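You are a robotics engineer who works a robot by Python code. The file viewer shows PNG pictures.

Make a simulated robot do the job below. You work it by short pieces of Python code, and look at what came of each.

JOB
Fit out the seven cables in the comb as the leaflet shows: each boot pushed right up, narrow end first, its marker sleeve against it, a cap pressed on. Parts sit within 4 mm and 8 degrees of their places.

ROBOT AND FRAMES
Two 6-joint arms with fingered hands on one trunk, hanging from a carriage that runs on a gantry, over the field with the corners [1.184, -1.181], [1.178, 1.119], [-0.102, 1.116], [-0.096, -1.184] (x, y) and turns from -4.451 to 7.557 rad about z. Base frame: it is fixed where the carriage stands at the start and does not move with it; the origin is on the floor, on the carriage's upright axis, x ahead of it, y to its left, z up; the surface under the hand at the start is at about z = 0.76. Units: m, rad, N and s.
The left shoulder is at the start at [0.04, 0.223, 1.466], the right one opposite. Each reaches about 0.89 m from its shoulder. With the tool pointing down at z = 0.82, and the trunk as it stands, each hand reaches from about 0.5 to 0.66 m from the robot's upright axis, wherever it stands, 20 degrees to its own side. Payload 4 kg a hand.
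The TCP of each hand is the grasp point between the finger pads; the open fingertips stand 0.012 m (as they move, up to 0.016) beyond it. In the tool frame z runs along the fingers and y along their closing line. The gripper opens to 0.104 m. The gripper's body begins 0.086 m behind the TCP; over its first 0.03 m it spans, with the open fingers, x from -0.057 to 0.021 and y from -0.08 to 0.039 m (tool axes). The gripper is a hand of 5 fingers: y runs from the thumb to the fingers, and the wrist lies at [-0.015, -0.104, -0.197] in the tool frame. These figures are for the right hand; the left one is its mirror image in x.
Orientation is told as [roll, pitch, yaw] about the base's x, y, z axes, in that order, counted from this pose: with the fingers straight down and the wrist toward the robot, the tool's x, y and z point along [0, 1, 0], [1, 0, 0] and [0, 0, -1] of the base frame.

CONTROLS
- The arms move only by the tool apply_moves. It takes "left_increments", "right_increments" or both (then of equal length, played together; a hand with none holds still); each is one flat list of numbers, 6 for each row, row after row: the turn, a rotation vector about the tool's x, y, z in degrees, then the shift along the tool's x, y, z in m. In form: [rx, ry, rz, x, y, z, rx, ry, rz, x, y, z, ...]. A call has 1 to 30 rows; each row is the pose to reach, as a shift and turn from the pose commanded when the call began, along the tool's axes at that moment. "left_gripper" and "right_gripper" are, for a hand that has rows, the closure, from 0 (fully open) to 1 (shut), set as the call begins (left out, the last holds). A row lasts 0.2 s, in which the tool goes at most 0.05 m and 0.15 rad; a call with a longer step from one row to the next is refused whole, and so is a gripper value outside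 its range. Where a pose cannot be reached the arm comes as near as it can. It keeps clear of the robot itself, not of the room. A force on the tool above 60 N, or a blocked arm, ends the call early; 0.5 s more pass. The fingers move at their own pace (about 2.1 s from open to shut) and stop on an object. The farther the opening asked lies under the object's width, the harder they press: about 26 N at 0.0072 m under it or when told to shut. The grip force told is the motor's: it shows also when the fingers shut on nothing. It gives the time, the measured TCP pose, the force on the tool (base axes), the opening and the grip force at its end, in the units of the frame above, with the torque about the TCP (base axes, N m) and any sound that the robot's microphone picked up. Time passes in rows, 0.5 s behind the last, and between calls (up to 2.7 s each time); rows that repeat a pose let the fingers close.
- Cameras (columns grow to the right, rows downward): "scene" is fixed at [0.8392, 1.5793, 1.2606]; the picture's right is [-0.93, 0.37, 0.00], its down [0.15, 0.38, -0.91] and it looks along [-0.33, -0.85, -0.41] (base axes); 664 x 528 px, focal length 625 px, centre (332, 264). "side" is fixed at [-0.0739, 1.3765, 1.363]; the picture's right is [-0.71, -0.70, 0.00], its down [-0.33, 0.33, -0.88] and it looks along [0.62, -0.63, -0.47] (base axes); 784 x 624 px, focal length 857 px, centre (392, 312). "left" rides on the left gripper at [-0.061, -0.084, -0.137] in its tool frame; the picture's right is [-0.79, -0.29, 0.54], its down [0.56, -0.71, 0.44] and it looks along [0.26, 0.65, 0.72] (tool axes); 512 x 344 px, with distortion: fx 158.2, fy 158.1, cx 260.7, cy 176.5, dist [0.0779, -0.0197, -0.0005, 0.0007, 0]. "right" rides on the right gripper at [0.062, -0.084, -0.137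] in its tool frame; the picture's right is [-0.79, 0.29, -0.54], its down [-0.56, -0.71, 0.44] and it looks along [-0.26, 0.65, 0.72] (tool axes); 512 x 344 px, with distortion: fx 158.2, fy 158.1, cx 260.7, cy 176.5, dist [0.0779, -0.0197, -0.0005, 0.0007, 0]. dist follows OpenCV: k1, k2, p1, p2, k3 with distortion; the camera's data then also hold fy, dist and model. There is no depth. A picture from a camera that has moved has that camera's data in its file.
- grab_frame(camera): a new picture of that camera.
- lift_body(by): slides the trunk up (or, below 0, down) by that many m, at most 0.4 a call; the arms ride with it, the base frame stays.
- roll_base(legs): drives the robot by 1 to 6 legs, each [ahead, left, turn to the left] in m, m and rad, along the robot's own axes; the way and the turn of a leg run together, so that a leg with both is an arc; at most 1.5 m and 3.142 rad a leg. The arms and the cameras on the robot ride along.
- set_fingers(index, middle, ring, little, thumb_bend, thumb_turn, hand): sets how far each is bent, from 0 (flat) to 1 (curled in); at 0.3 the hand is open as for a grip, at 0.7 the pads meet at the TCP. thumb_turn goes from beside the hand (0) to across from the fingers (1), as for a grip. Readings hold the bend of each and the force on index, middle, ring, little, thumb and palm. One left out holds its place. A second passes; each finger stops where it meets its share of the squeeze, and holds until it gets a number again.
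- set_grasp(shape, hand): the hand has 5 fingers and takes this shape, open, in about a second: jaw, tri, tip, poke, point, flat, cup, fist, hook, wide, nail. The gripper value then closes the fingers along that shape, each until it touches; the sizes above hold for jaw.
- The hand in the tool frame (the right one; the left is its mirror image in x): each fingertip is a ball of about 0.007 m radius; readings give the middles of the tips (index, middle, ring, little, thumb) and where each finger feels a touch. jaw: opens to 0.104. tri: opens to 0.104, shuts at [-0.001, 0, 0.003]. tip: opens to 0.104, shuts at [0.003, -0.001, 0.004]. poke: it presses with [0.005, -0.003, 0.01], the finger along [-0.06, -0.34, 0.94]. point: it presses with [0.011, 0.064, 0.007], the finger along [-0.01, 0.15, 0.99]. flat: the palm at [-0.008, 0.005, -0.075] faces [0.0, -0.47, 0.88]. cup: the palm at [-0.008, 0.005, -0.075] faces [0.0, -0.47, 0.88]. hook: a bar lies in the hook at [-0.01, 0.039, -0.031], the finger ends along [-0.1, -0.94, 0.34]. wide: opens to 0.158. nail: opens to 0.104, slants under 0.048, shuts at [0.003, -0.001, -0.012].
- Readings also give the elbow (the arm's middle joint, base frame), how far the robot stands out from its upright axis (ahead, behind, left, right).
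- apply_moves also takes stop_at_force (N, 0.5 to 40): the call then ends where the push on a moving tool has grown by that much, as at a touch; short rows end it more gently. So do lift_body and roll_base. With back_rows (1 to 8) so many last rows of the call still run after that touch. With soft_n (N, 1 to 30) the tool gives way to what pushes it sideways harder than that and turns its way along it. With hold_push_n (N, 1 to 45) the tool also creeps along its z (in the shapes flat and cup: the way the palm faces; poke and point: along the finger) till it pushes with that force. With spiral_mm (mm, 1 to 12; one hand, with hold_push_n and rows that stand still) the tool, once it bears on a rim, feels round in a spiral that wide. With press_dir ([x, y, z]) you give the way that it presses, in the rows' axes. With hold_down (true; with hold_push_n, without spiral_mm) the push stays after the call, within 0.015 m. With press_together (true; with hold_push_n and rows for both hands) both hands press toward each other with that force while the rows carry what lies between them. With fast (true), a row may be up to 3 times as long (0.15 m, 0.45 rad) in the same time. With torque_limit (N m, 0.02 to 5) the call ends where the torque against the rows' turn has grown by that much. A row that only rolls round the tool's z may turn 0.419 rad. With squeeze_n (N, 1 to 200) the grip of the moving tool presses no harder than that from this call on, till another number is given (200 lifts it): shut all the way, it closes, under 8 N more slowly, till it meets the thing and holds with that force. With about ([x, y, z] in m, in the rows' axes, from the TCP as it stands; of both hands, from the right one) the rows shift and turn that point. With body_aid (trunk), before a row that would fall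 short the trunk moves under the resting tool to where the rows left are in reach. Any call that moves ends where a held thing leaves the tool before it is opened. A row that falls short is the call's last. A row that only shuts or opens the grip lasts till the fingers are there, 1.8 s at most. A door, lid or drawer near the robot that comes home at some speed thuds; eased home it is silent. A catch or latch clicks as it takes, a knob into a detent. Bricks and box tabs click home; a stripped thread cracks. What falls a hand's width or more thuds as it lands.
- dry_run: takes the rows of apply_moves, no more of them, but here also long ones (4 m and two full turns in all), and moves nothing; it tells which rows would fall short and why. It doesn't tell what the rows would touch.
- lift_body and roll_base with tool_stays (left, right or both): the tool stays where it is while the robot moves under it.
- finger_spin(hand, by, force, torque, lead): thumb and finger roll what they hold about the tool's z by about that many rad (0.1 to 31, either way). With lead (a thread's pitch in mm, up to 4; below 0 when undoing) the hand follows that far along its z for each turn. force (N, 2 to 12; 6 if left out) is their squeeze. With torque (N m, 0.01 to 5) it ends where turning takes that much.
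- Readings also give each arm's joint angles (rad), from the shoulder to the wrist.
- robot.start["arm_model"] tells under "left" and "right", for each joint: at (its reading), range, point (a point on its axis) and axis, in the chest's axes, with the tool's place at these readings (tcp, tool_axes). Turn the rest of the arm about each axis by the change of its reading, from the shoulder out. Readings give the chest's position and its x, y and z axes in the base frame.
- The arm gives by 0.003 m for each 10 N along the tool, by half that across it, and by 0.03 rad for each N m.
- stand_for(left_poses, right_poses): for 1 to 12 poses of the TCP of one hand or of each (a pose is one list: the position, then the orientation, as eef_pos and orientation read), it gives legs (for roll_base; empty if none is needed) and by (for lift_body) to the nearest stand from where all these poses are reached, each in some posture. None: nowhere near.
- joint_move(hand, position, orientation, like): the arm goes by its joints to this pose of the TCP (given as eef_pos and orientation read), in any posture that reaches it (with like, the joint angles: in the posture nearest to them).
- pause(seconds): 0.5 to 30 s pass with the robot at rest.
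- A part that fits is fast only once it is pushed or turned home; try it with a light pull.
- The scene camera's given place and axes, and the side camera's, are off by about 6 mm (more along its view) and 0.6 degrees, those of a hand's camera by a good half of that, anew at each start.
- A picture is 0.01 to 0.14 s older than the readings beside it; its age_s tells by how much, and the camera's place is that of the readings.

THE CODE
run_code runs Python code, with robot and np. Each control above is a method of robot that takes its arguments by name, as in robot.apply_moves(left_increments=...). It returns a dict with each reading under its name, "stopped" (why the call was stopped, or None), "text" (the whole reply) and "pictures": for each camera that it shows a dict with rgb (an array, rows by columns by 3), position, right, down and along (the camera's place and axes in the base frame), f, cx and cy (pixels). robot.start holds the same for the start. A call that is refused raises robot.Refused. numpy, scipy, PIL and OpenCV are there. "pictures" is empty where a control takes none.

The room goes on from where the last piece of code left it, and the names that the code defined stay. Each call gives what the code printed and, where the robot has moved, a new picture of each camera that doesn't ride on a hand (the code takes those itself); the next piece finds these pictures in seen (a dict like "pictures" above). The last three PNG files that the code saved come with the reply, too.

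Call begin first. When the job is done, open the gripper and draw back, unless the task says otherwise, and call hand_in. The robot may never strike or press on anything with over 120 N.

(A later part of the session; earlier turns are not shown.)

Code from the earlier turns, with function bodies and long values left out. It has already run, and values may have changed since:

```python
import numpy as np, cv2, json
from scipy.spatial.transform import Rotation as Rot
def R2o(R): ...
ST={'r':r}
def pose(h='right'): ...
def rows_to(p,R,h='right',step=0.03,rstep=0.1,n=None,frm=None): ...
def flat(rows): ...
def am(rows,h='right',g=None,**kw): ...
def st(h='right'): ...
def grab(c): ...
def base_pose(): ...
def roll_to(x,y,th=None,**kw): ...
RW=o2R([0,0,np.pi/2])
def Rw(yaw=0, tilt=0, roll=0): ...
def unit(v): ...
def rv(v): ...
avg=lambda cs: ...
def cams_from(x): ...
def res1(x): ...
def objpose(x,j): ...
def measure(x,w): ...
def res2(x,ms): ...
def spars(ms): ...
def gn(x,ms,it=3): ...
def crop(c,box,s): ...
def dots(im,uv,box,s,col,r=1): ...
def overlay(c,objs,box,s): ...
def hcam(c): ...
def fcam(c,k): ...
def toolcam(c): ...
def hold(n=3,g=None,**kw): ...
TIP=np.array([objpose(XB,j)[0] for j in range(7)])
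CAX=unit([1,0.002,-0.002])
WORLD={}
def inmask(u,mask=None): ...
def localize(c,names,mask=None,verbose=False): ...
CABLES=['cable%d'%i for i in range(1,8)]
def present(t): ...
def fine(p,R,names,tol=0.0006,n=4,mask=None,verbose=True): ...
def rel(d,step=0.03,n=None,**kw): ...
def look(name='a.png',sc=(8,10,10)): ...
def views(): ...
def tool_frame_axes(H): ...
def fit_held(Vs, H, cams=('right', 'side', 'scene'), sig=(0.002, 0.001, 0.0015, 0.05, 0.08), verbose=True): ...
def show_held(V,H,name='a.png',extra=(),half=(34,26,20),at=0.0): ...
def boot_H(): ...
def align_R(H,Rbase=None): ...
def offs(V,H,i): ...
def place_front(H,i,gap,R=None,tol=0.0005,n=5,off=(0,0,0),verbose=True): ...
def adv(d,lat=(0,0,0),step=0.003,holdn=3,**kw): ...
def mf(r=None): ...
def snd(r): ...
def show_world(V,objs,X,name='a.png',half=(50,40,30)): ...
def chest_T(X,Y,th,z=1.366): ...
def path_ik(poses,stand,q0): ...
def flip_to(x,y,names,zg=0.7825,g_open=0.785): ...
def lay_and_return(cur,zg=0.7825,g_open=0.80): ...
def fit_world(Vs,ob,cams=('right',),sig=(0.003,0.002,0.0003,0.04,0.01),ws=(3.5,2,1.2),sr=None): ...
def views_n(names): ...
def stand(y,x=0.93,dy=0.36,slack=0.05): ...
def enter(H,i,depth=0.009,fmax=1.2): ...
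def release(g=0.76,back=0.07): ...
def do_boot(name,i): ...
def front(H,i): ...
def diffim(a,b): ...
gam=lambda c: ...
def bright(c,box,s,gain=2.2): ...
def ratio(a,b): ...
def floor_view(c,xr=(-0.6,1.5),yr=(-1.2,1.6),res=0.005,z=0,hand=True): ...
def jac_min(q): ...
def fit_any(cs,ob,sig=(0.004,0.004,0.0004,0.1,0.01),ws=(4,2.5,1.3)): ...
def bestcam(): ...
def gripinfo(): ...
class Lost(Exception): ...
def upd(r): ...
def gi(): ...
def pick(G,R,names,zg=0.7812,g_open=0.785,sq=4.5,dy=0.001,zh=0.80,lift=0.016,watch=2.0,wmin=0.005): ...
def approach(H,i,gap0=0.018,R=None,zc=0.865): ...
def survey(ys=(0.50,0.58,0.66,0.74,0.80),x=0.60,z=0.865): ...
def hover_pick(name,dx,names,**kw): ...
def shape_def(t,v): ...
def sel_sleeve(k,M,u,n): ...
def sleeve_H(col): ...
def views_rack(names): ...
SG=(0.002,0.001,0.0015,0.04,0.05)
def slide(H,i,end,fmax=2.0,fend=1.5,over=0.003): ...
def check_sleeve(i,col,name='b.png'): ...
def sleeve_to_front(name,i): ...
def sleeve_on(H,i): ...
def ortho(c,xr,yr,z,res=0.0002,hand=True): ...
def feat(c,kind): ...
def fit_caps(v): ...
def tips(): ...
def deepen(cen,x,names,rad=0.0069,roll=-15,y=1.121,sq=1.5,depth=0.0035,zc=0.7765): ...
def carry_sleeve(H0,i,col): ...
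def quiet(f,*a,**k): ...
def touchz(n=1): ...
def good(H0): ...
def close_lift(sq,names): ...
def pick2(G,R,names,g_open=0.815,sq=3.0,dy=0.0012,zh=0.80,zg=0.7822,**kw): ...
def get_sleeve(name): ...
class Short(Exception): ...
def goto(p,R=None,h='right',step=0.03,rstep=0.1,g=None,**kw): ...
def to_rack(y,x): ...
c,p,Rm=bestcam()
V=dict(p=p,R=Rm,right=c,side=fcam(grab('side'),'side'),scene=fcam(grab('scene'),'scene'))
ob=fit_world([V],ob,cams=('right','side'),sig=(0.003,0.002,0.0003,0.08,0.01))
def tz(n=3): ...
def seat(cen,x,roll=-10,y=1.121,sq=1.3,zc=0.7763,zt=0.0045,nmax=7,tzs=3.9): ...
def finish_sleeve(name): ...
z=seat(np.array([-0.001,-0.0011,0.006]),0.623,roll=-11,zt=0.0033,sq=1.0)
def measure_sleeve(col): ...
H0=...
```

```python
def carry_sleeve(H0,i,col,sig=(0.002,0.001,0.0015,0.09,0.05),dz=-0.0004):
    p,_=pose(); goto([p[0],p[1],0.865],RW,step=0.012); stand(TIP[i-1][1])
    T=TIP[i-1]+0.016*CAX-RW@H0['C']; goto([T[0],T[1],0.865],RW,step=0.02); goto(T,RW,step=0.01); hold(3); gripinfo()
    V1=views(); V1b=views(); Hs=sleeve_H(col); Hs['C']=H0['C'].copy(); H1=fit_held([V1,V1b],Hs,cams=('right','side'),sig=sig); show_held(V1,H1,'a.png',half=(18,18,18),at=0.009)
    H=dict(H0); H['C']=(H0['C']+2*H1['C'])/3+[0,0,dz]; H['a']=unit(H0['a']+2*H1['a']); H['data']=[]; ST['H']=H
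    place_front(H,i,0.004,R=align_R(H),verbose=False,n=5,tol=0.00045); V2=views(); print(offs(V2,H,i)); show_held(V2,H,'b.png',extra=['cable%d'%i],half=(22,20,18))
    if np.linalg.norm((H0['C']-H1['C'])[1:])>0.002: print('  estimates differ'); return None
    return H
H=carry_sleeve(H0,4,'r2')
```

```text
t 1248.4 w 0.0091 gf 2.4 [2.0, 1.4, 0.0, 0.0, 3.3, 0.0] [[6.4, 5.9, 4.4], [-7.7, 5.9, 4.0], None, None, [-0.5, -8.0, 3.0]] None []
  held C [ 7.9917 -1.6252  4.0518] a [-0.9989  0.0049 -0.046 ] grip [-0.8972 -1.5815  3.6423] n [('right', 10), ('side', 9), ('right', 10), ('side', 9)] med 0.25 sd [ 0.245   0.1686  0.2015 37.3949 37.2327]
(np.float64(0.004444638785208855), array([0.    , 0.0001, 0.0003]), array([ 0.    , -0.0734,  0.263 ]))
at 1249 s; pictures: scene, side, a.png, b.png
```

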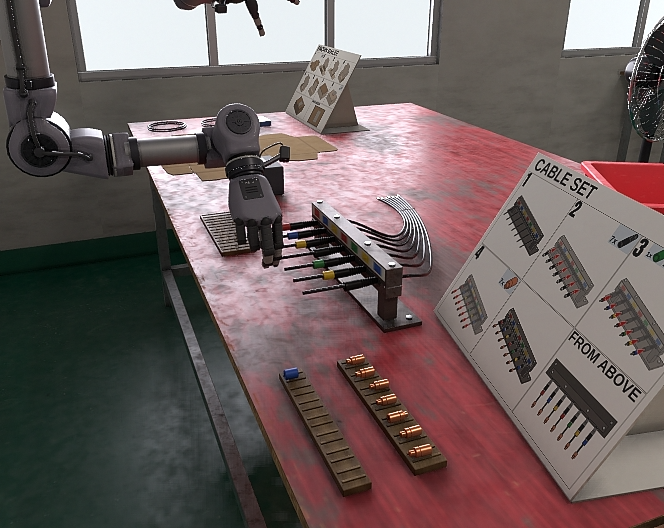

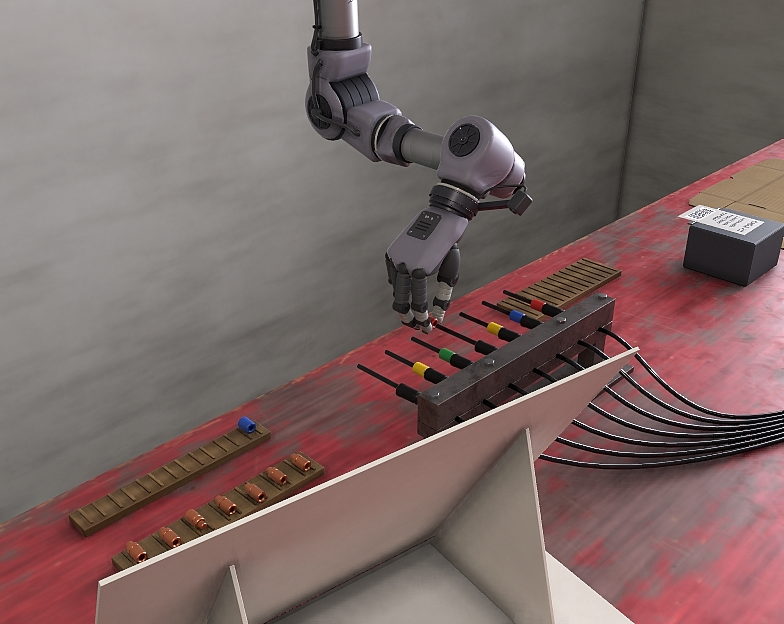

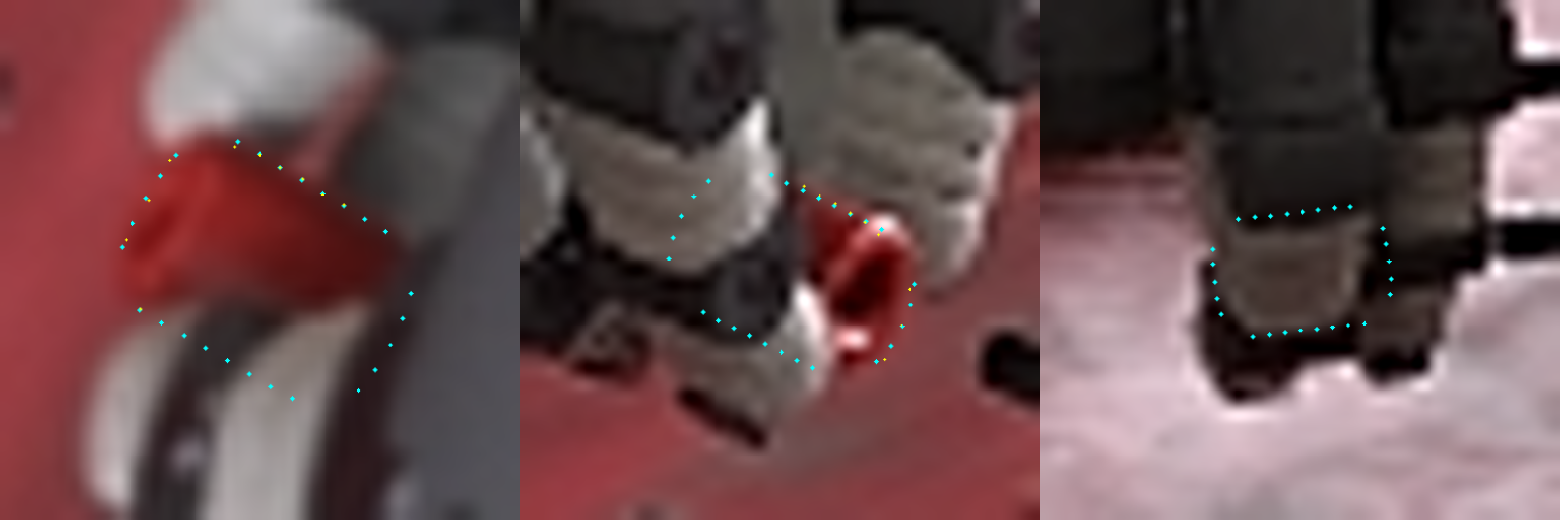

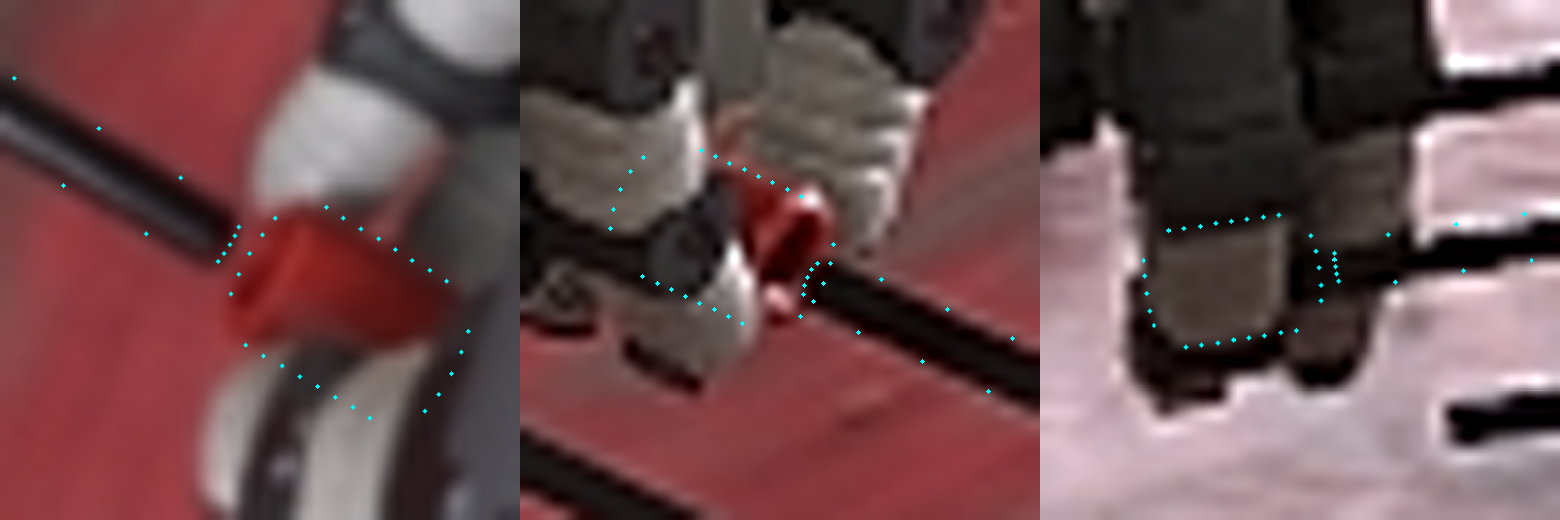

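```python
print(sleeve_on(H,4))
```

```text
in 1.8 [-0.4  0.2] [-0.11  0.14 -0.34]
  in -1.6 [ 0.1 -0. ] [0.32 0.48 0.1 ]
  in -4.8 [-0.  -0.1] [-0.03  0.08 -0.26]
  in -6.9 [-0.1 -0.2] [-0.15  0.07 -0.29]
  in -10.8 [ 0.3 -0.3] [ 0.03  0.13 -0.29]
  slide -35.3 [-0.4 -0.3] [-0.04  0.71 -0.6 ]
  slide -60.3 [0.2 0.4] [-0.3   0.   -0.63]
  slide -64.4 [-0.1  0.3] [ 0.01  0.44 -0.04]
  end -65.5 [0.2 0.4] [-0.29  0.08 -0.05] [1.8, 1.8, 0.0, 0.0, 3.3, 0.0]
  end -66.5 [-0.2 -0. ] [ 0.48  0.47 -0.24] [2.5, 1.3, 0.0, 0.0, 3.1, 0.0]
  end -67.5 [-0.4 -0.1] [1.26 0.58 0.25] [2.5, 1.6, 0.0, 0.1, 3.2, 0.0]
  fit [0.5008 0.6463 0.8288] [ 1.     -0.0035  0.0045] n 32 med 0.35
  sleeve front at -68.3 (boot end -68.4 )
True
at 1269 s; pictures: scene, side, c.png
```

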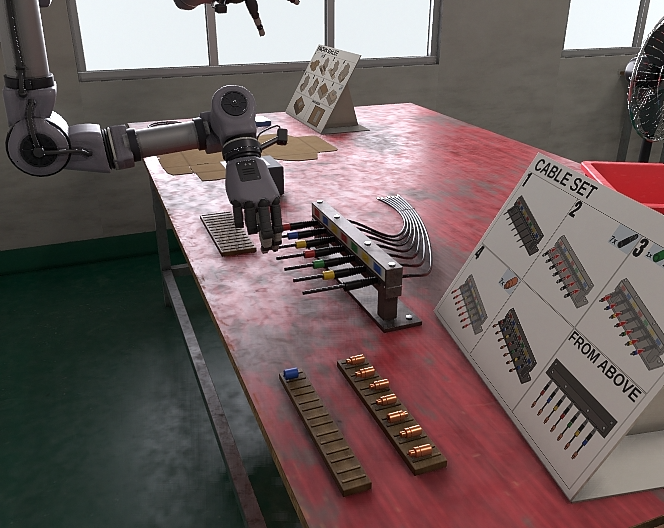

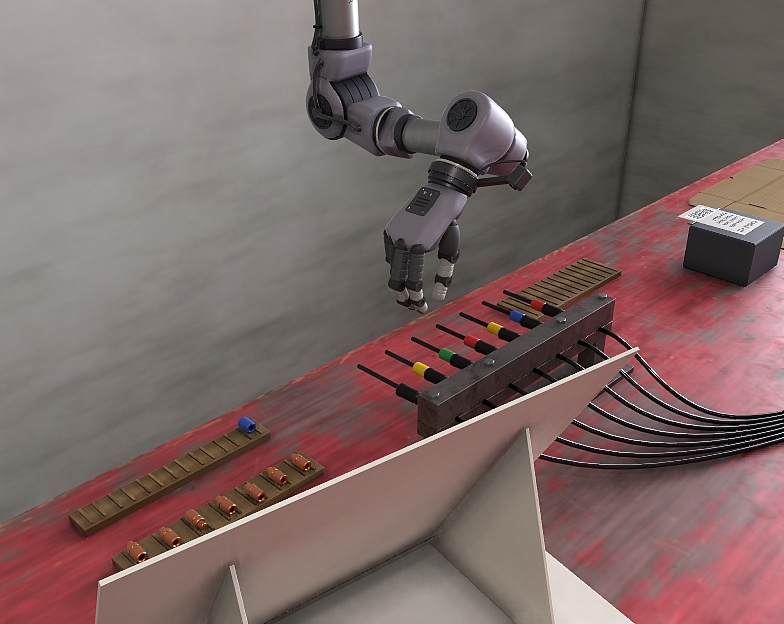

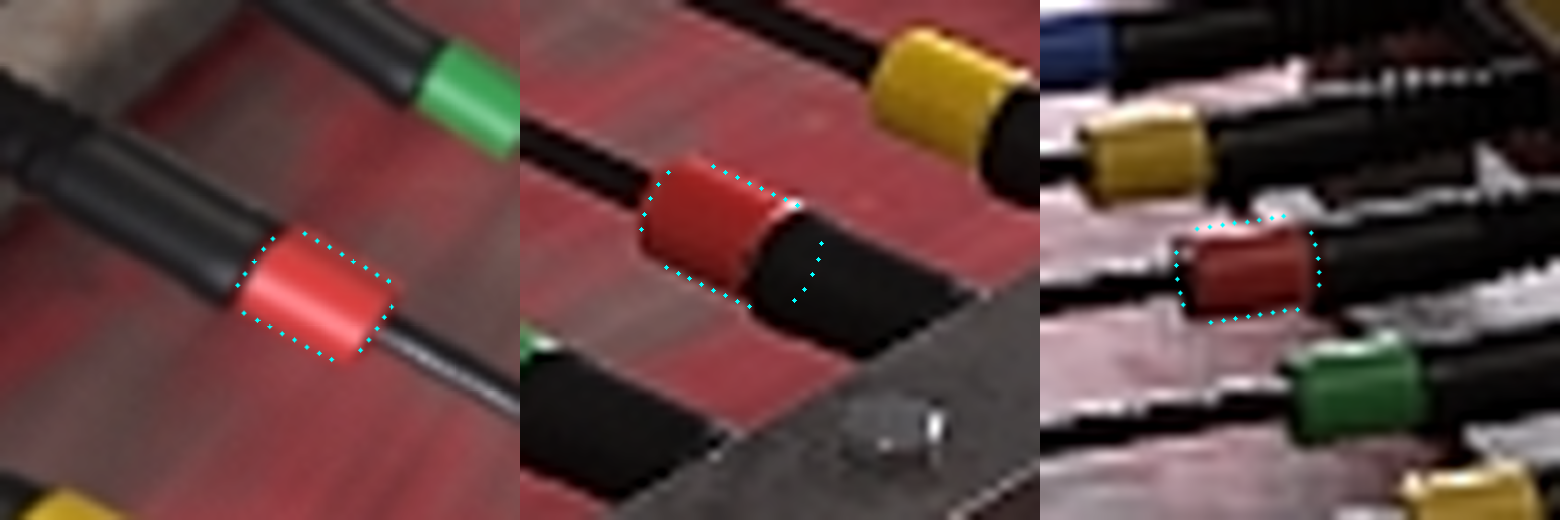

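```python
def to_rack(y,x,by=None):
    p,_=pose()
    if abs(p[1]-y)>0.06: goto([max(p[0],0.58),p[1],max(p[2],0.875)],RW)
    c,h=base_pose(); by=min(0.665,y-0.32) if by is None else by
    if abs(c[1]-by)>0.012: roll_to(0.93,by)
    goto([x,y,0.86],RW,g=0.815)
b=WORLD['sleeve1']; G=b['C']+[-0.0012,0,0]
to_rack(G[1],G[0])
T=np.array([G[0],G[1],0.782])
rows=rows_to(T,RW,step=0.03)+[rows_to([0.623,y_,0.785],Rw(0,0,rl),n=1)[0] for y_,rl in ((0.95,-2),(0.98,-3),(1.02,-7),(1.06,-10),(1.10,-11),(1.125,-11))]
txt=robot.dry_run(right_increments=flat(rows))['text']; print(txt[:300])
H0=None
if txt.startswith('every row') and pick2(G,RW,present('sleeve')+CABLES,sq=2.5,zg=0.7819):
    b['gone']=True
    z=seat(np.array([-0.001,-0.0011,0.0063]),0.623,roll=-11,zt=0.0035,sq=1.0)
    if z>2.9:
        H0=measure_sleeve('b'); print(good(H0))
```

```text
every row is in reach
right fingertips at the last pose, as now bent (base frame): [[0.617, 1.142, 0.78], [0.634, 1.142, 0.781], [0.65, 1.13, 0.843], [0.666, 1.129, 0.849], [0.624, 1.108, 0.788]]
  localize: too few edges
  localize: too few edges
  localize: too few edges
  hover err [0.2 0.4] [[6.5, 17.1, 4.3], [-9.5, 16.4, 1.9], [-0.5, -17.7, 3.0]]
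  localize: too few edges
  down [0.6268 0.9076 0.7824] [ 0.2   0.09 -0.4 ] [0.1, 0.0, 0.0, 0.0, 0.0, 0.0] [[6.5, 17.1, 4.3], [-9.5, 16.4, 1.9], [-0.5, -17.7, 3.0]]
  t 1282.4 w 0.0136 gf 2.5 [1.1, 1.5, 0.0, 0.0, 1.0, 0.1] [[7.3, 5.4, 4.9], [-10.0, 6.6, 7.1], None, None, [-0.5, -6.4, 4.2]] None []
  localize: too few edges
  shut [0.6271 0.9079 0.7824] [-0.46  1.44  1.13] [[6.6, 13.0, 4.8], [-11.0, 11.4, 4.6], [-0.1, -13.5, 2.2]]
  t 1283.5 w 0.0114 gf 2.6 [0.9, 0.4, 0.0, 0.1, 1.5, 0.0] [[7.6, 6.1, 4.7], [-10.2, 6.4, 5.7], None, None, [-0.3, -8.9, 4.0]] None []
stopped in row 5 (right hand): the held thing left the tool; the commanded pose is now the measured one
Traceback (most recent call last):
  File "code106", line 5, in goto
    r=_goto0(p,R,h,step,rstep,g,**kw)
  File "code6", line 30, in goto
    return am(rows,h,g,**kw)
  File "code6", line 20, in am
    r=upd(robot.apply_moves(**a,**kw))
  File "code68", line 7, in upd
    print(r['stopped']); raise Lost(r['stopped'])
                         ^^^^^^^^^^^^^^^^^^^^^^^^
Lost: stopped in row 5 (right hand): the held thing left the tool; the commanded pose is now the measured one
at 1286 s; pictures: scene, side
```

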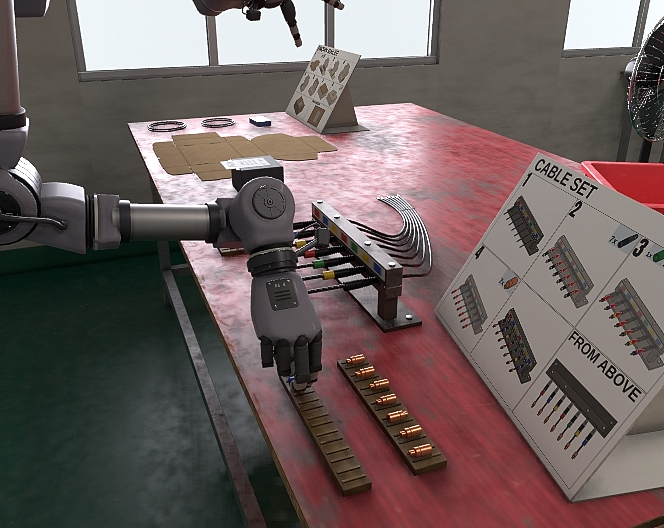

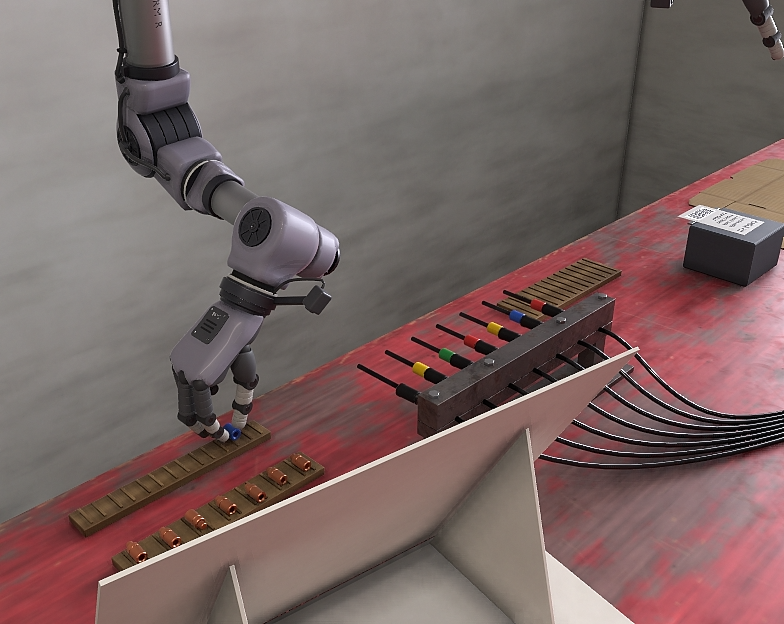

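```python
gripinfo(); print(tips()); st(); look('a.png')
```

```text
t 1285.4 w 0.0089 gf 0.7 [0.0, 0.1, 0.1, 0.0, 6.4, 0.1] [None, None, None, None, [-0.8, -13.7, 6.8]] stopped in row 5 (right hand): the held thing left the tool; the commanded pose is now the measured one []
[[6.6, 9.4, 3.0], [-10.2, 10.7, 3.3], [-1.3, -18.8, 3.8]]
t 1285.4 pos [0.6246, 0.9384, 0.7906] ori [-0.002, 0.036, 1.573] F [1.6, -3.4, 5.1]  w 0.0089 gf 0.7 ff [0.0, 0.1, 0.1, 0.0, 6.4, 0.1]
at 1288 s; pictures: a.png
```

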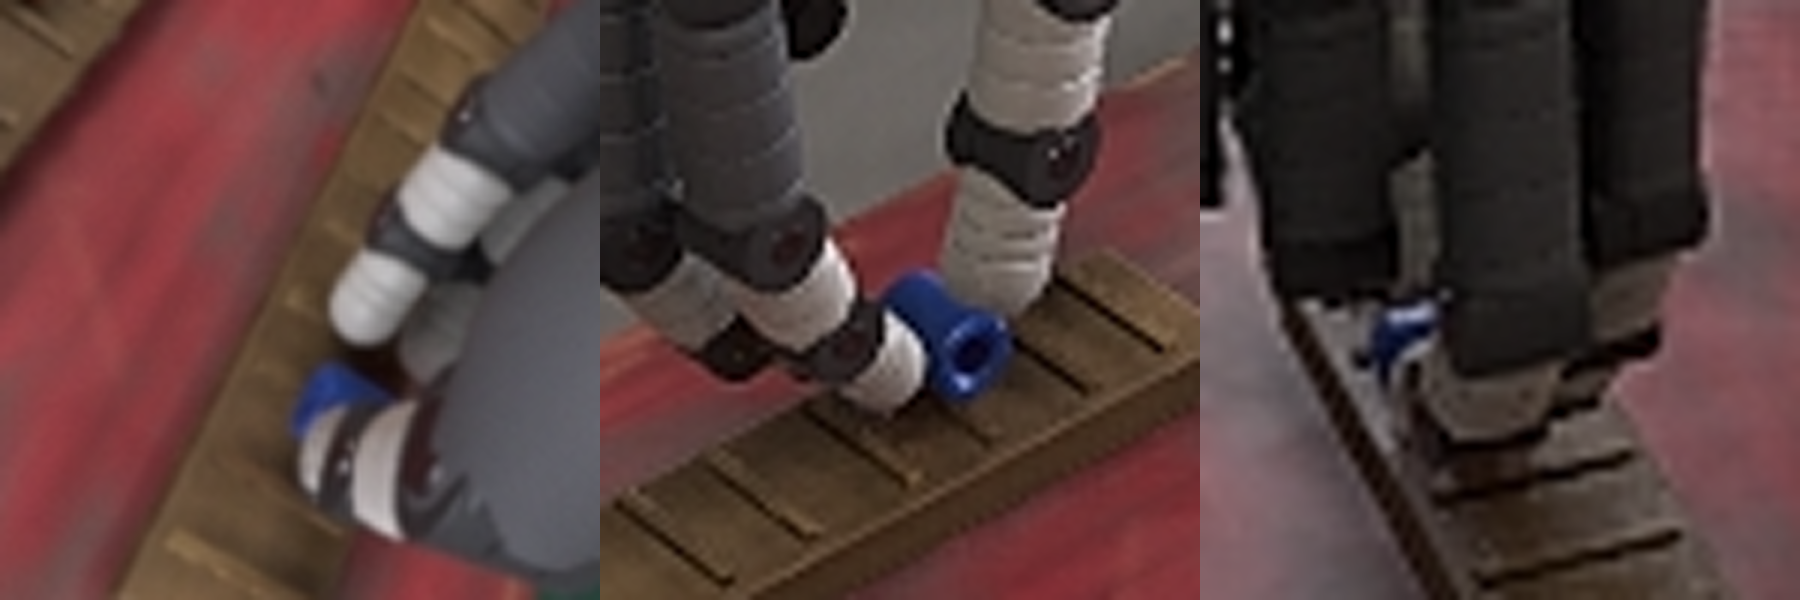

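```python
r=robot.apply_moves(right_increments=[0]*6*5,right_gripper=0.78); ST['r']=r; gripinfo(); print(mf())
rel([0,0,0.015],step=0.003); goto([0.632,0.925,0.825],RW,step=0.01); hold(3)
c,p,Rm=bestcam(); V=dict(p=p,R=Rm,right=c,side=fcam(grab('side'),'side'),scene=fcam(grab('scene'),'scene'))
show_world(V,[],np.array([0.625,0.925,0.7765]),'a.png',half=(36,28,22))
```

```text
t 1292.3 w 0.0235 gf 0.1 [0.0, 0.0, 0.1, 0.1, 0.1, 0.0] None None []
[ 0.1  -0.6   1.21]
at 1295 s; pictures: scene, side, a.png
```

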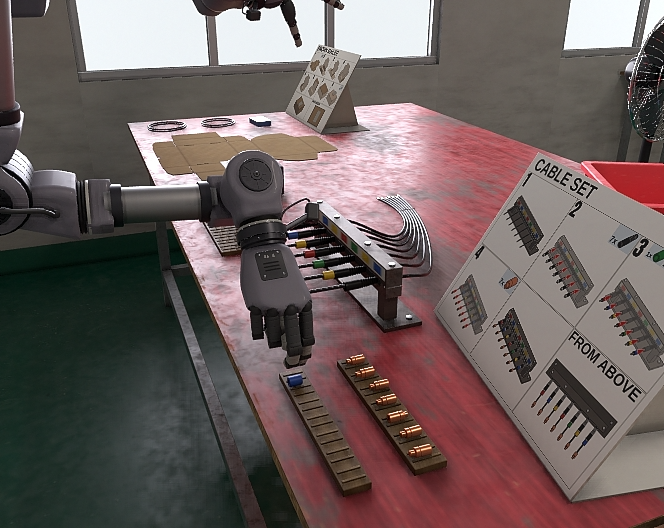

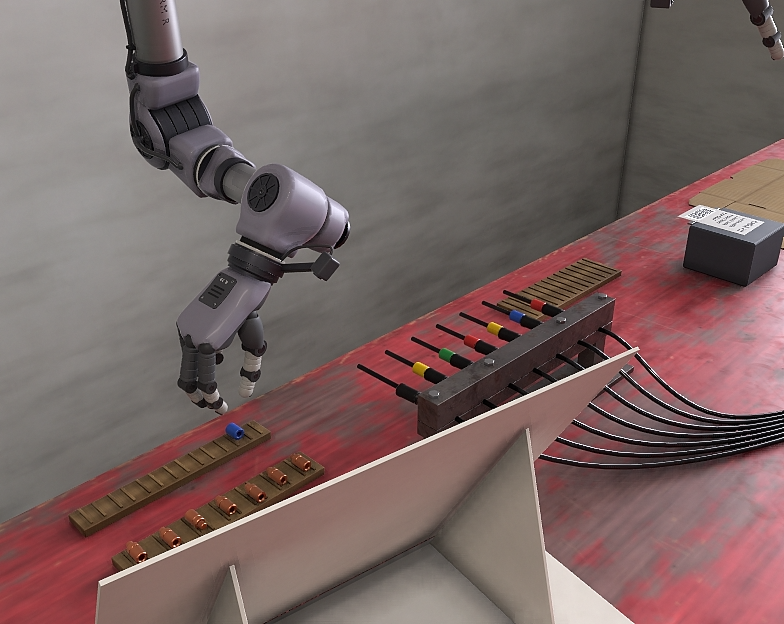

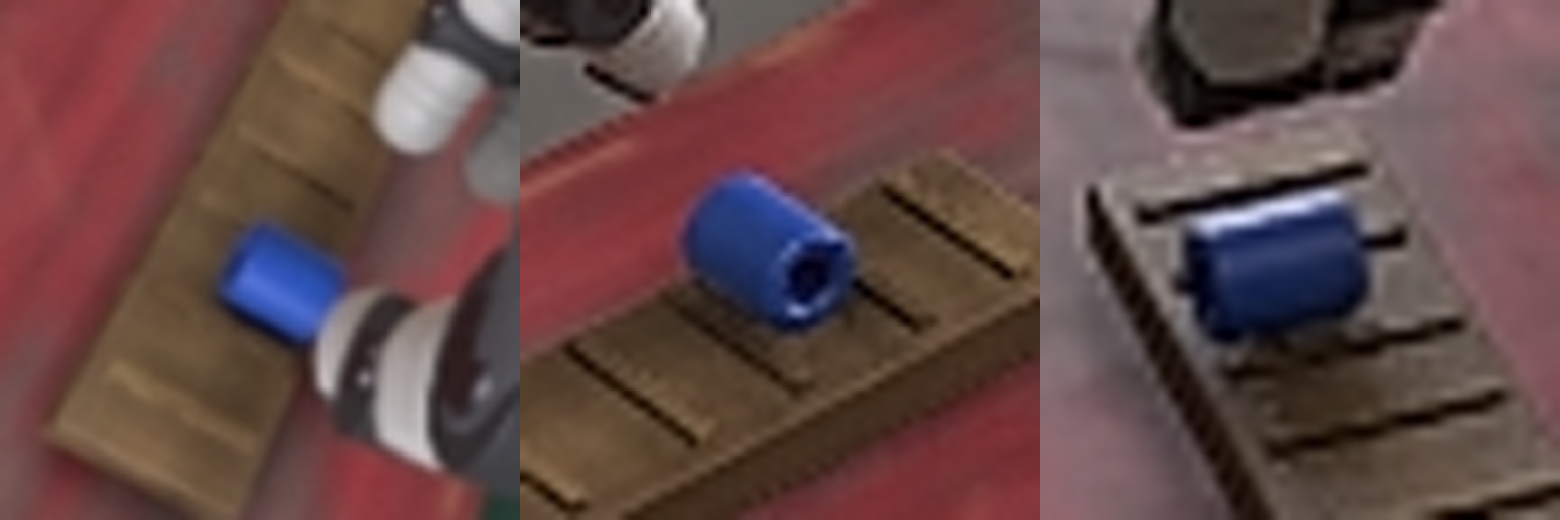

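```python
def Vnow():
    c,p,Rm=bestcam(); return dict(p=p,R=Rm,right=c,side=fcam(grab('side'),'side'),scene=fcam(grab('scene'),'scene'))
ob=dict(WORLD['sleeve1']); ob.pop('gone'); ob['C']=np.array([0.629,0.927,0.7765]); ob['a']=np.array([1.,0,0])
ob=fit_world([V],ob,cams=('right','side'),sig=(0.003,0.002,0.0003,0.08,0.01))
show_world(V,[('sleeve',ob['C'],ob['a'],ob['v'])],ob['C'],'a.png',half=(30,24,20))
WORLD['sleeve1']=ob
```

```text
fit [0.6295 0.9243 0.7762] [0.9995 0.0326 0.0006] n 30 med 0.19
at 1295 s; pictures: a.png
```

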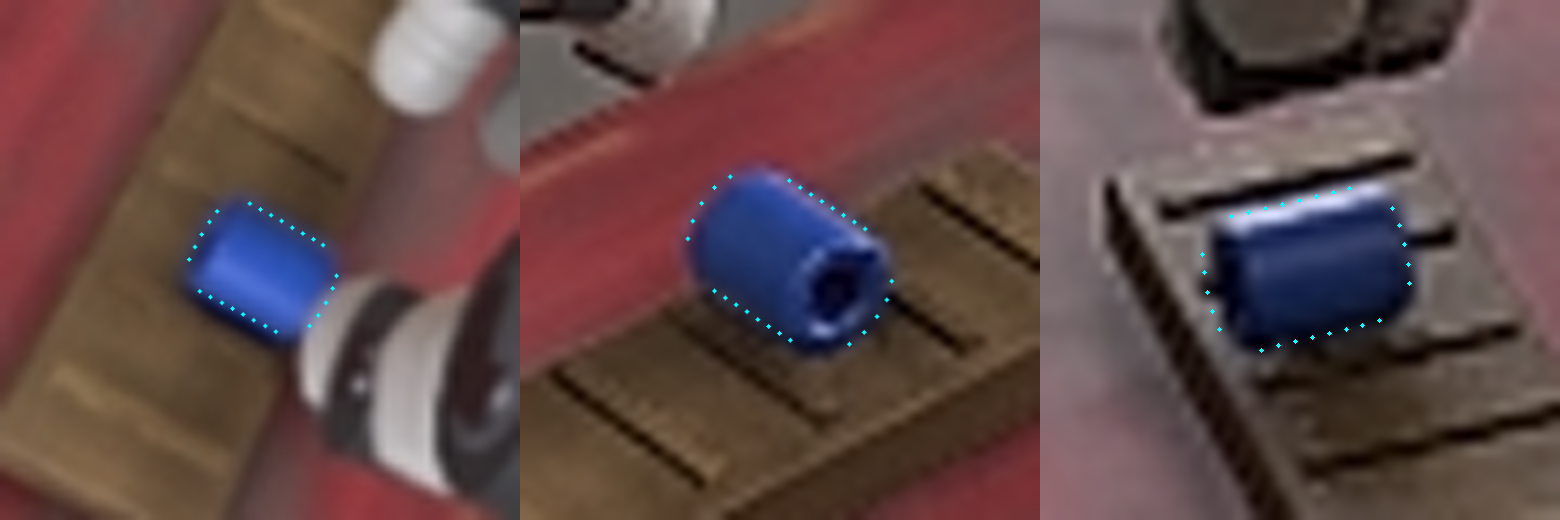

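```python
def close_lift(sq,names,lift=0.006):
    if max(ST['r']['right_finger forces'])>2.5: rel([0,0,0.0007]); hold(1)
    hold(1,g=1.0,squeeze_n=sq); r=hold(9)
    gripinfo(); print('  shut',bestcam()[1],mf(),tips())
    r=rel([0,0,lift],step=0.002); r=hold(3); gripinfo()
    return r['right_gripper_width']>0.002 and r['right_finger forces'][4]>0.8
def fine2(p,R,tol=0.0006,n=3):
    for k in range(n+1):
        c,pm,Rm=bestcam(); e=np.array(p)-pm; er=Rot.from_matrix(R@Rm.T).as_rotvec()
        if (np.abs(e).max()<tol and np.linalg.norm(er)<0.008) or k==n: break
        rows=rows_to(pm+(e if np.linalg.norm(e)>0.002 else 0.8*e),R if np.linalg.norm(er)>0.005 else Rm,frm=(pm,Rm)); am(rows+[rows[-1]])
    return pm,Rm
def pick3(G,R,g_open=0.815,sq=2.5,dy=0.0012,zh=0.797,zg=0.7819,lift=0.006):
    side=R@np.array([0,1,0.]); side[2]=0; side=unit(side)
    T=np.array([G[0],G[1],0])+dy*side-(R@np.array([0,0,0.004]))*[1,1,0]
    if np.linalg.norm(pose()[0][:2]-T[:2])>0.01: goto([T[0],T[1],max(pose()[0][2],0.82)],R,g=g_open)
    goto([T[0],T[1],zh],R,step=0.015,g=g_open); hold(4)
    cur=fine2([T[0],T[1],zh],R)
    d=np.array([T[0],T[1],zg])-cur[0]; print('  hover err',(d[:2]*1000).round(1),tips())
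    r=rel([0.5*d[0],0.5*d[1],d[2]],step=0.003,stop_at_force=3.0); r=hold(3)
    pm=bestcam()[1]; print('  down',pm,mf(),r['right_finger forces'],tips())
    if pm[2]>zg+0.002 or max(r['right_finger forces'])>6: print('  NOT DOWN'); return False
    if mf()[2]<0.5 and max(r['right_finger forces'])<0.3:
        r=rel([0,0,-0.0008]); r=hold(3); print('  down2',bestcam()[1],mf(),r['right_finger forces'])
    return close_lift(sq,None,lift)
ok=pick3(ob['C']+[-0.0012,0,0],RW,lift=0.004)
if ok:
    p=bestcam()[1]
    rel([0.623-p[0],0.9405+0.0011-p[1],0],step=0.005); hold(2); gripinfo()
    p=bestcam()[1]; rel([0,0.9416-p[1],0.783-p[2]],step=0.002,stop_at_force=2.5); hold(2)
    hold(5,g=0.80); rel([0,0,0.02],step=0.004); goto([0.630,0.9405,0.822],RW,step=0.01); hold(3)
    V=Vnow(); ob['C']=np.array([0.624,0.9405,0.7764]); ob['a']=np.array([1.,0,0])
    ob=fit_world([V],ob,cams=('right','side'),sig=(0.003,0.002,0.0003,0.08,0.01)); WORLD['sleeve1']=ob
    show_world(V,[('sleeve',ob['C'],ob['a'],ob['v'])],ob['C'],'a.png',half=(30,24,20))
```

```text
hover err [1.  0.1] [[7.1, 17.3, 3.9], [-9.8, 17.4, 3.6], [-0.8, -18.4, 2.5]]
  down [0.628  0.9257 0.7814] [ 0.38 -0.07  0.54] [0.2, 0.0, 0.0, 0.0, 0.0, 0.1] [[7.1, 16.9, 4.4], [-9.8, 17.4, 3.6], [-0.6, -16.5, 3.8]]
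  t 1304.0 w 0.01 gf 2.7 [1.8, 3.0, 0.0, 0.1, 2.5, 0.1] [[6.3, 6.8, 5.2], [-9.0, 9.0, 9.1], None, None, [0.9, -6.5, 4.5]] None []
  shut [0.6273 0.9267 0.7827] [-0.25  1.55  1.95] [[7.3, 11.9, 3.4], [-10.5, 12.5, 3.5], [-0.3, -13.0, 3.1]]
  t 1305.4 w 0.0102 gf 2.5 [1.5, 1.2, 0.0, 0.0, 2.8, 0.1] [[6.2, 5.9, 5.7], [-8.8, 6.3, 4.9], None, None, [1.0, -6.9, 4.6]] None []
  t 1307.2 w 0.0102 gf 2.5 [1.5, 1.2, 0.0, 0.1, 2.8, 0.0] [[6.0, 6.5, 4.7], [-9.4, 6.7, 4.6], None, None, [0.9, -7.1, 4.2]] None []
  fit [0.6232 0.9409 0.7768] [ 0.9999  0.012  -0.0004] n 32 med 0.4
at 1313 s; pictures: scene, side, a.png
```

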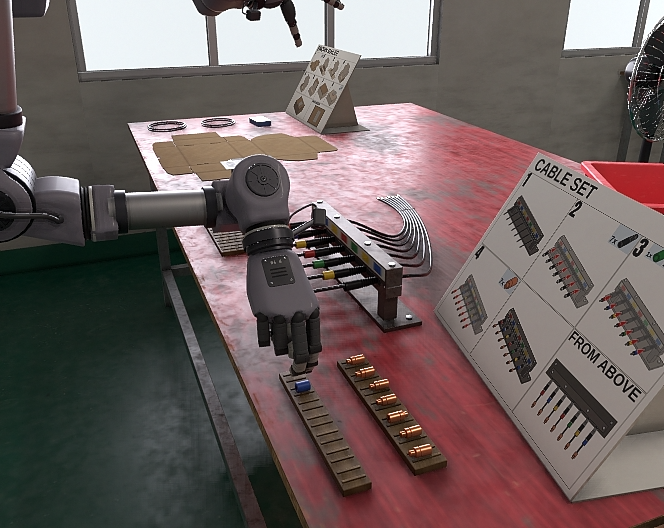

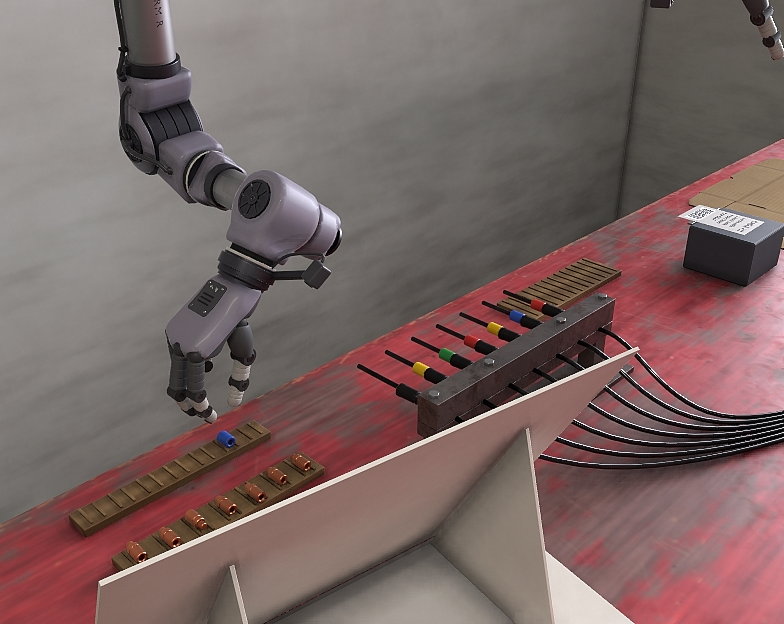

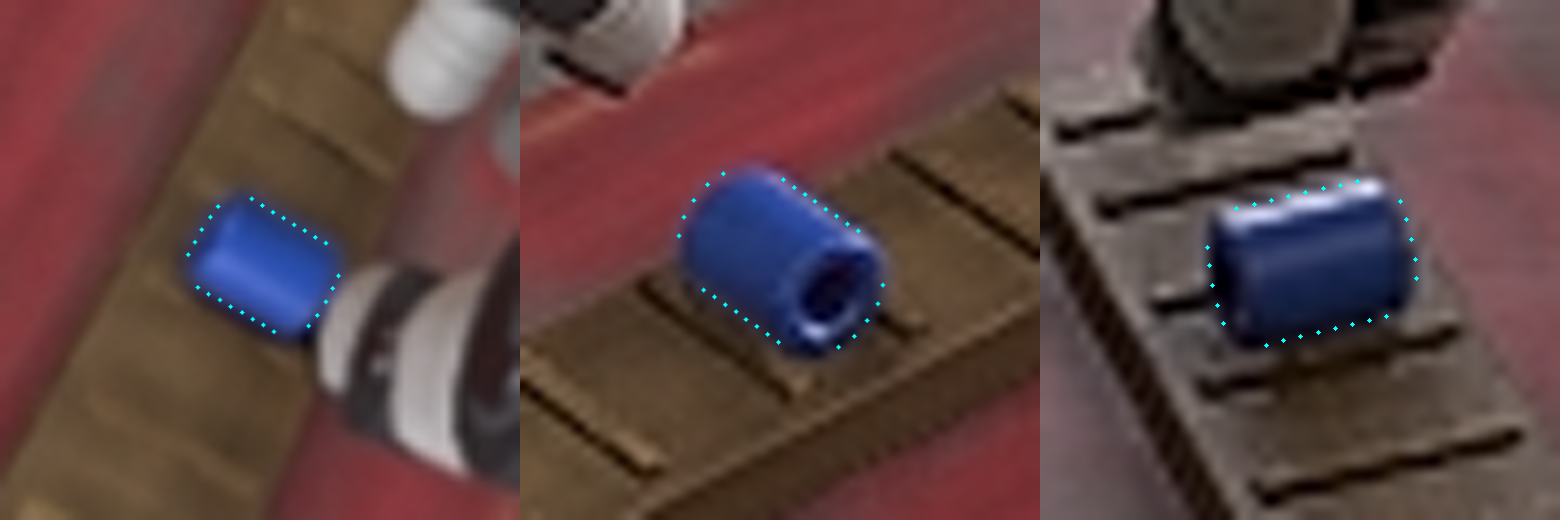

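```python
def seat(cen,x,roll=-11,y=1.121,sq=1.2,zc=0.7763,zt=0.0035,nmax=7,tzs=3.9):
    R=Rw(0,0,roll); T=np.array([x,y,zc+0.006])-R@cen
    goto(T,R,step=0.012,rstep=0.05); hold(2)
    for k in range(2):
        c,p,Rm=bestcam(); e=T-p
        if np.abs(e[1:]).max()<0.0008: break
        rel(e); hold(1)
    c,p,Rm=bestcam(); d=np.array([x,y,zc+0.0003])-(p+Rm@cen)
    rel([0,0.5*d[1],d[2]],step=0.002,stop_at_force=3); hold(3,g=1.0,squeeze_n=sq)
    ct=np.array([cen[0],cen[1],zt]); fm=0
    for k in range(nmax):
        r=am([[0,0,0,0,0,0.001]]*4,stop_at_force=6); f=mf()
        c,p,Rm=bestcam(); P=p+Rm@ct; z=tz(2); print('  seat',k,P.round(4),f,'touch z',round(z,1),r['right_finger forces'])
        if P[2]<zc+0.0006 or f[2]>4.0 or r['stopped'] or (fm>1.3 and f[2]<fm-0.6) or (z<tzs and P[2]<zc+0.0018): break
        fm=max(fm,f[2])
    hold(2,g=1.0,squeeze_n=1.8)
    rel([0,0,0.006],step=0.002); z=tz(3); gripinfo(); print('  touch z',round(z,2)); return z
H0=None
if pick3(ob['C']+[-0.0012,0,0],RW):
    WORLD['sleeve1']['gone']=True
    z=seat(np.array([-0.001,-0.0011,0.0063]),0.623)
    if z>2.9:
        H0=measure_sleeve('b'); print(good(H0))
```

```text
hover err [-0.2 -0.8] [[6.8, 16.5, 4.1], [-9.9, 17.4, 4.0], [0.9, -17.0, 3.3]]
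  down [0.6217 0.9421 0.7831] [ 0.   -0.22  0.11] [0.0, 0.1, 0.0, 0.0, 0.0, 0.0] [[6.8, 16.5, 4.1], [-9.9, 17.4, 4.0], [0.9, -17.0, 3.3]]
  down2 [0.6214 0.9421 0.7827] [-0.06  0.08  1.41] [0.2, 0.0, 0.1, 0.1, 1.5, 0.0]
  t 1323.0 w 0.0097 gf 2.1 [1.5, 2.2, 0.0, 0.0, 3.5, 0.0] [[6.4, 5.6, 5.1], [-9.9, 6.9, 7.5], None, None, [0.8, -9.7, 5.5]] None []
  shut [0.6219 0.9425 0.7826] [-0.2   0.42  1.57] [[5.8, 12.7, 4.2], [-10.3, 10.9, 4.0], [0.2, -13.6, 3.0]]
  t 1324.6 w 0.0098 gf 3.0 [1.5, 1.3, 0.0, 0.0, 3.0, 0.0] [[7.1, 5.8, 4.7], [-9.8, 5.7, 5.3], None, None, [-0.9, -8.3, 4.2]] None []
  seat 0 [0.6239 1.1204 0.7788] [0.15 1.03 0.44] touch z 4.4 [1.0, 1.5, 0.0, 0.1, 2.0, 0.0]
  seat 1 [0.6233 1.1206 0.7776] [0.51 0.33 1.78] touch z 4.8 [1.4, 1.2, 0.1, 0.1, 2.1, 0.1]
  seat 2 [0.6223 1.121  0.7767] [0.35 0.92 2.23] touch z 3.4 [1.5, 1.3, 0.0, 0.0, 2.3, 0.0]
  t 1341.5 w 0.0089 gf 1.9 [1.2, 1.0, 0.0, 0.0, 2.1, 0.0] [[6.5, 6.7, 4.8], [-10.5, 5.9, 4.5], None, None, [-0.4, -8.6, 4.5]] None []
  touch z 4.12
  t 1345.0 w 0.0108 gf 2.2 [1.7, 1.3, 0.1, 0.0, 3.0, 0.0] [[6.1, 6.3, 2.7], [-9.9, 5.9, 3.6], None, None, [0.4, -7.7, 3.9]] None []
  localize: too few edges
  held C [ 6.5018 -1.6327  4.309 ] a [-1.      0.004   0.0079] grip [-2.3963 -1.5974  4.3793] n [('right', 9), ('side', 13)] med 0.16 sd [ 0.3     0.1642  0.2541 28.5468 37.9307]
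True
at 1345 s; pictures: scene, side, c.png
```

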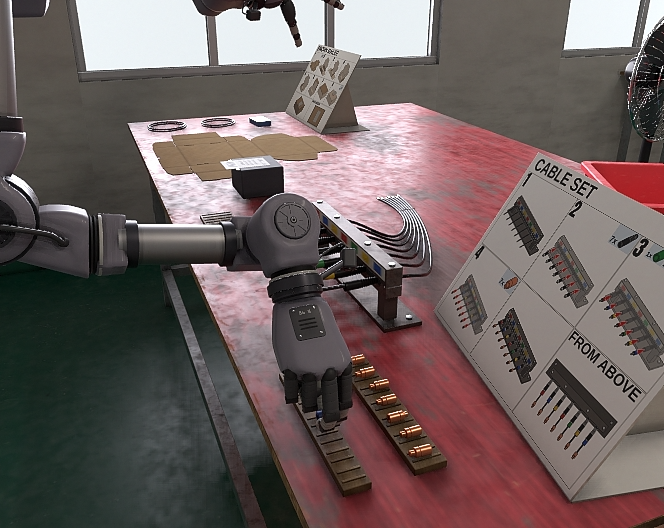

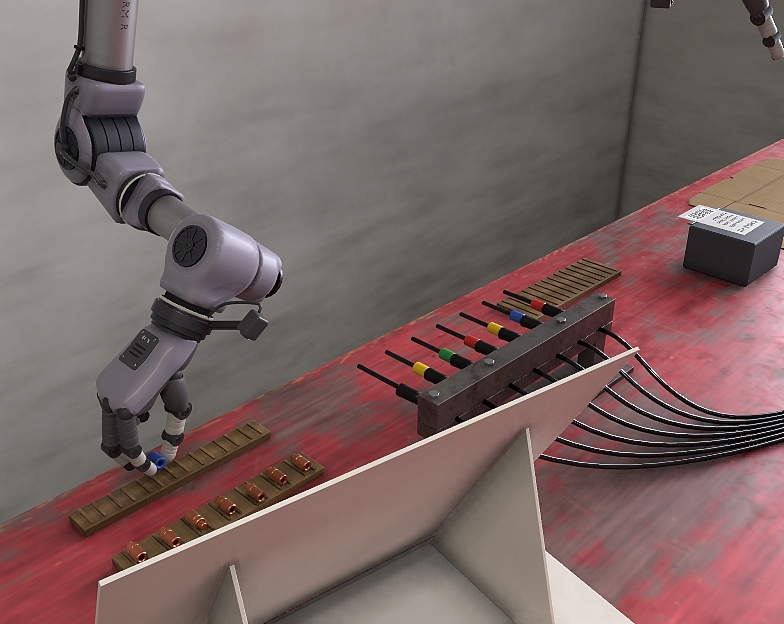

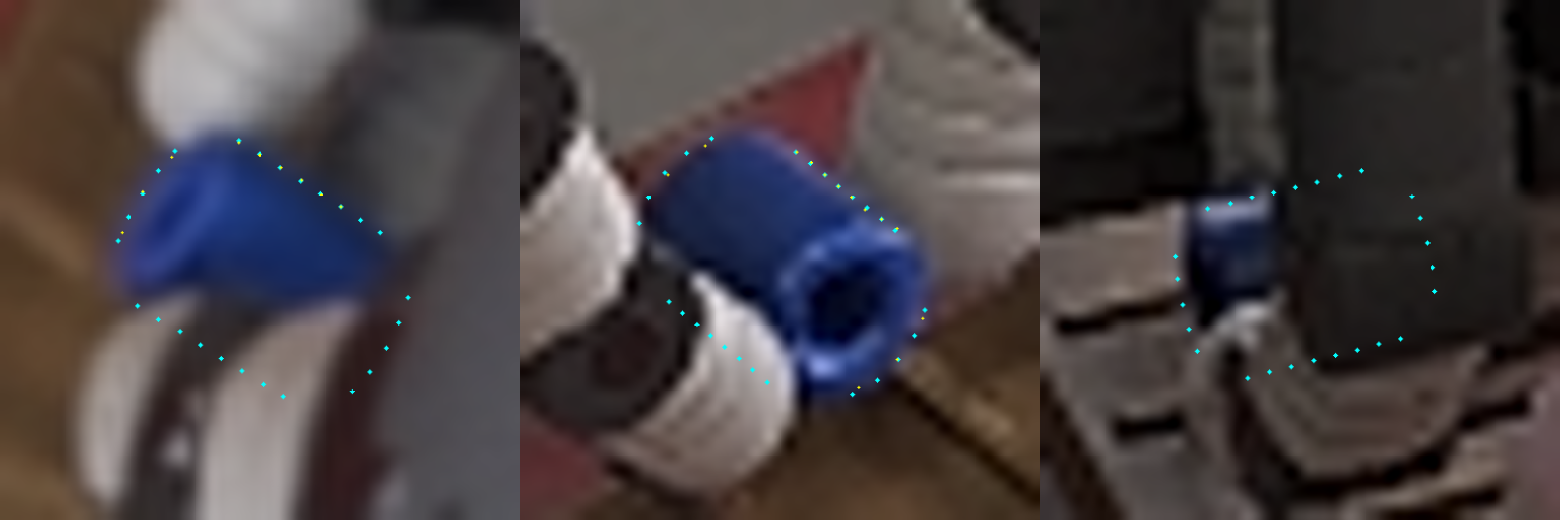

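```python
H=carry_sleeve(H0,7,'b',sig=(0.002,0.001,0.0015,0.05,0.05),dz=-0.0002)
if H is not None: print(sleeve_on(H,7))
```

```text
t 1352.5 w 0.0083 gf 2.5 [1.7, 1.2, 0.1, 0.0, 2.8, 0.0] [[6.0, 6.0, 3.4], [-10.0, 5.8, 3.9], None, None, [-1.8, -8.3, 3.7]] None []
  held C [ 6.1603 -2.2876  4.7705] a [-0.9992  0.0234 -0.0329] grip [-2.7308 -2.0791  4.4775] n [('right', 9), ('side', 11), ('right', 9), ('side', 11)] med 0.22 sd [ 0.2352  0.1462  0.1721 30.883  32.3805]
(np.float64(0.00436755983622598), array([-0.    ,  0.0003,  0.0001]), array([-0.0007, -0.0133, -0.203 ]))
  in 0.8 [0.6 0.2] [-0.31 -0.18 -0.15]
  in -2.4 [0.3 0.2] [ 0.26 -0.15 -0.12]
  in -4.3 [ 0.1 -0.2] [ 0.06  0.05 -0.27]
  in -7.9 [ 0.3 -0.3] [0.09 0.08 0.27]
  in -10.8 [0.1 0.1] [-0.04 -0.15 -0.25]
  slide -36.2 [0.4 0. ] [-0.05 -0.19  0.3 ]
  slide -60.8 [-0.2  0.4] [-0.08 -0.4  -0.15]
  slide -64.1 [ 0.1 -0.2] [-0.13  0.34 -0.15]
  end -65.2 [ 0.6 -0.1] [ 0.03 -0.16 -0.17] [1.9, 1.1, 0.0, 0.1, 3.2, 0.0]
  end -66.8 [-0. -0.] [-0.11  0.08 -0.19] [2.0, 1.2, 0.0, 0.0, 3.1, 0.0]
  end -67.7 [ 0.5 -0.1] [ 0.99 -0.58  0.07] [2.0, 1.1, 0.0, 0.1, 3.2, 0.0]
  end -68.1 [ 0.6 -0.1] [ 1.48 -0.15  0.53] [1.7, 1.0, 0.0, 0.1, 3.3, 0.1]
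  fit [0.5009 0.7844 0.8291] [1.     0.0017 0.0043] n 33 med 0.13
  sleeve front at -67.7 (boot end -68.4 )
True
at 1374 s; pictures: scene, side, a.png, b.png, c.png
```

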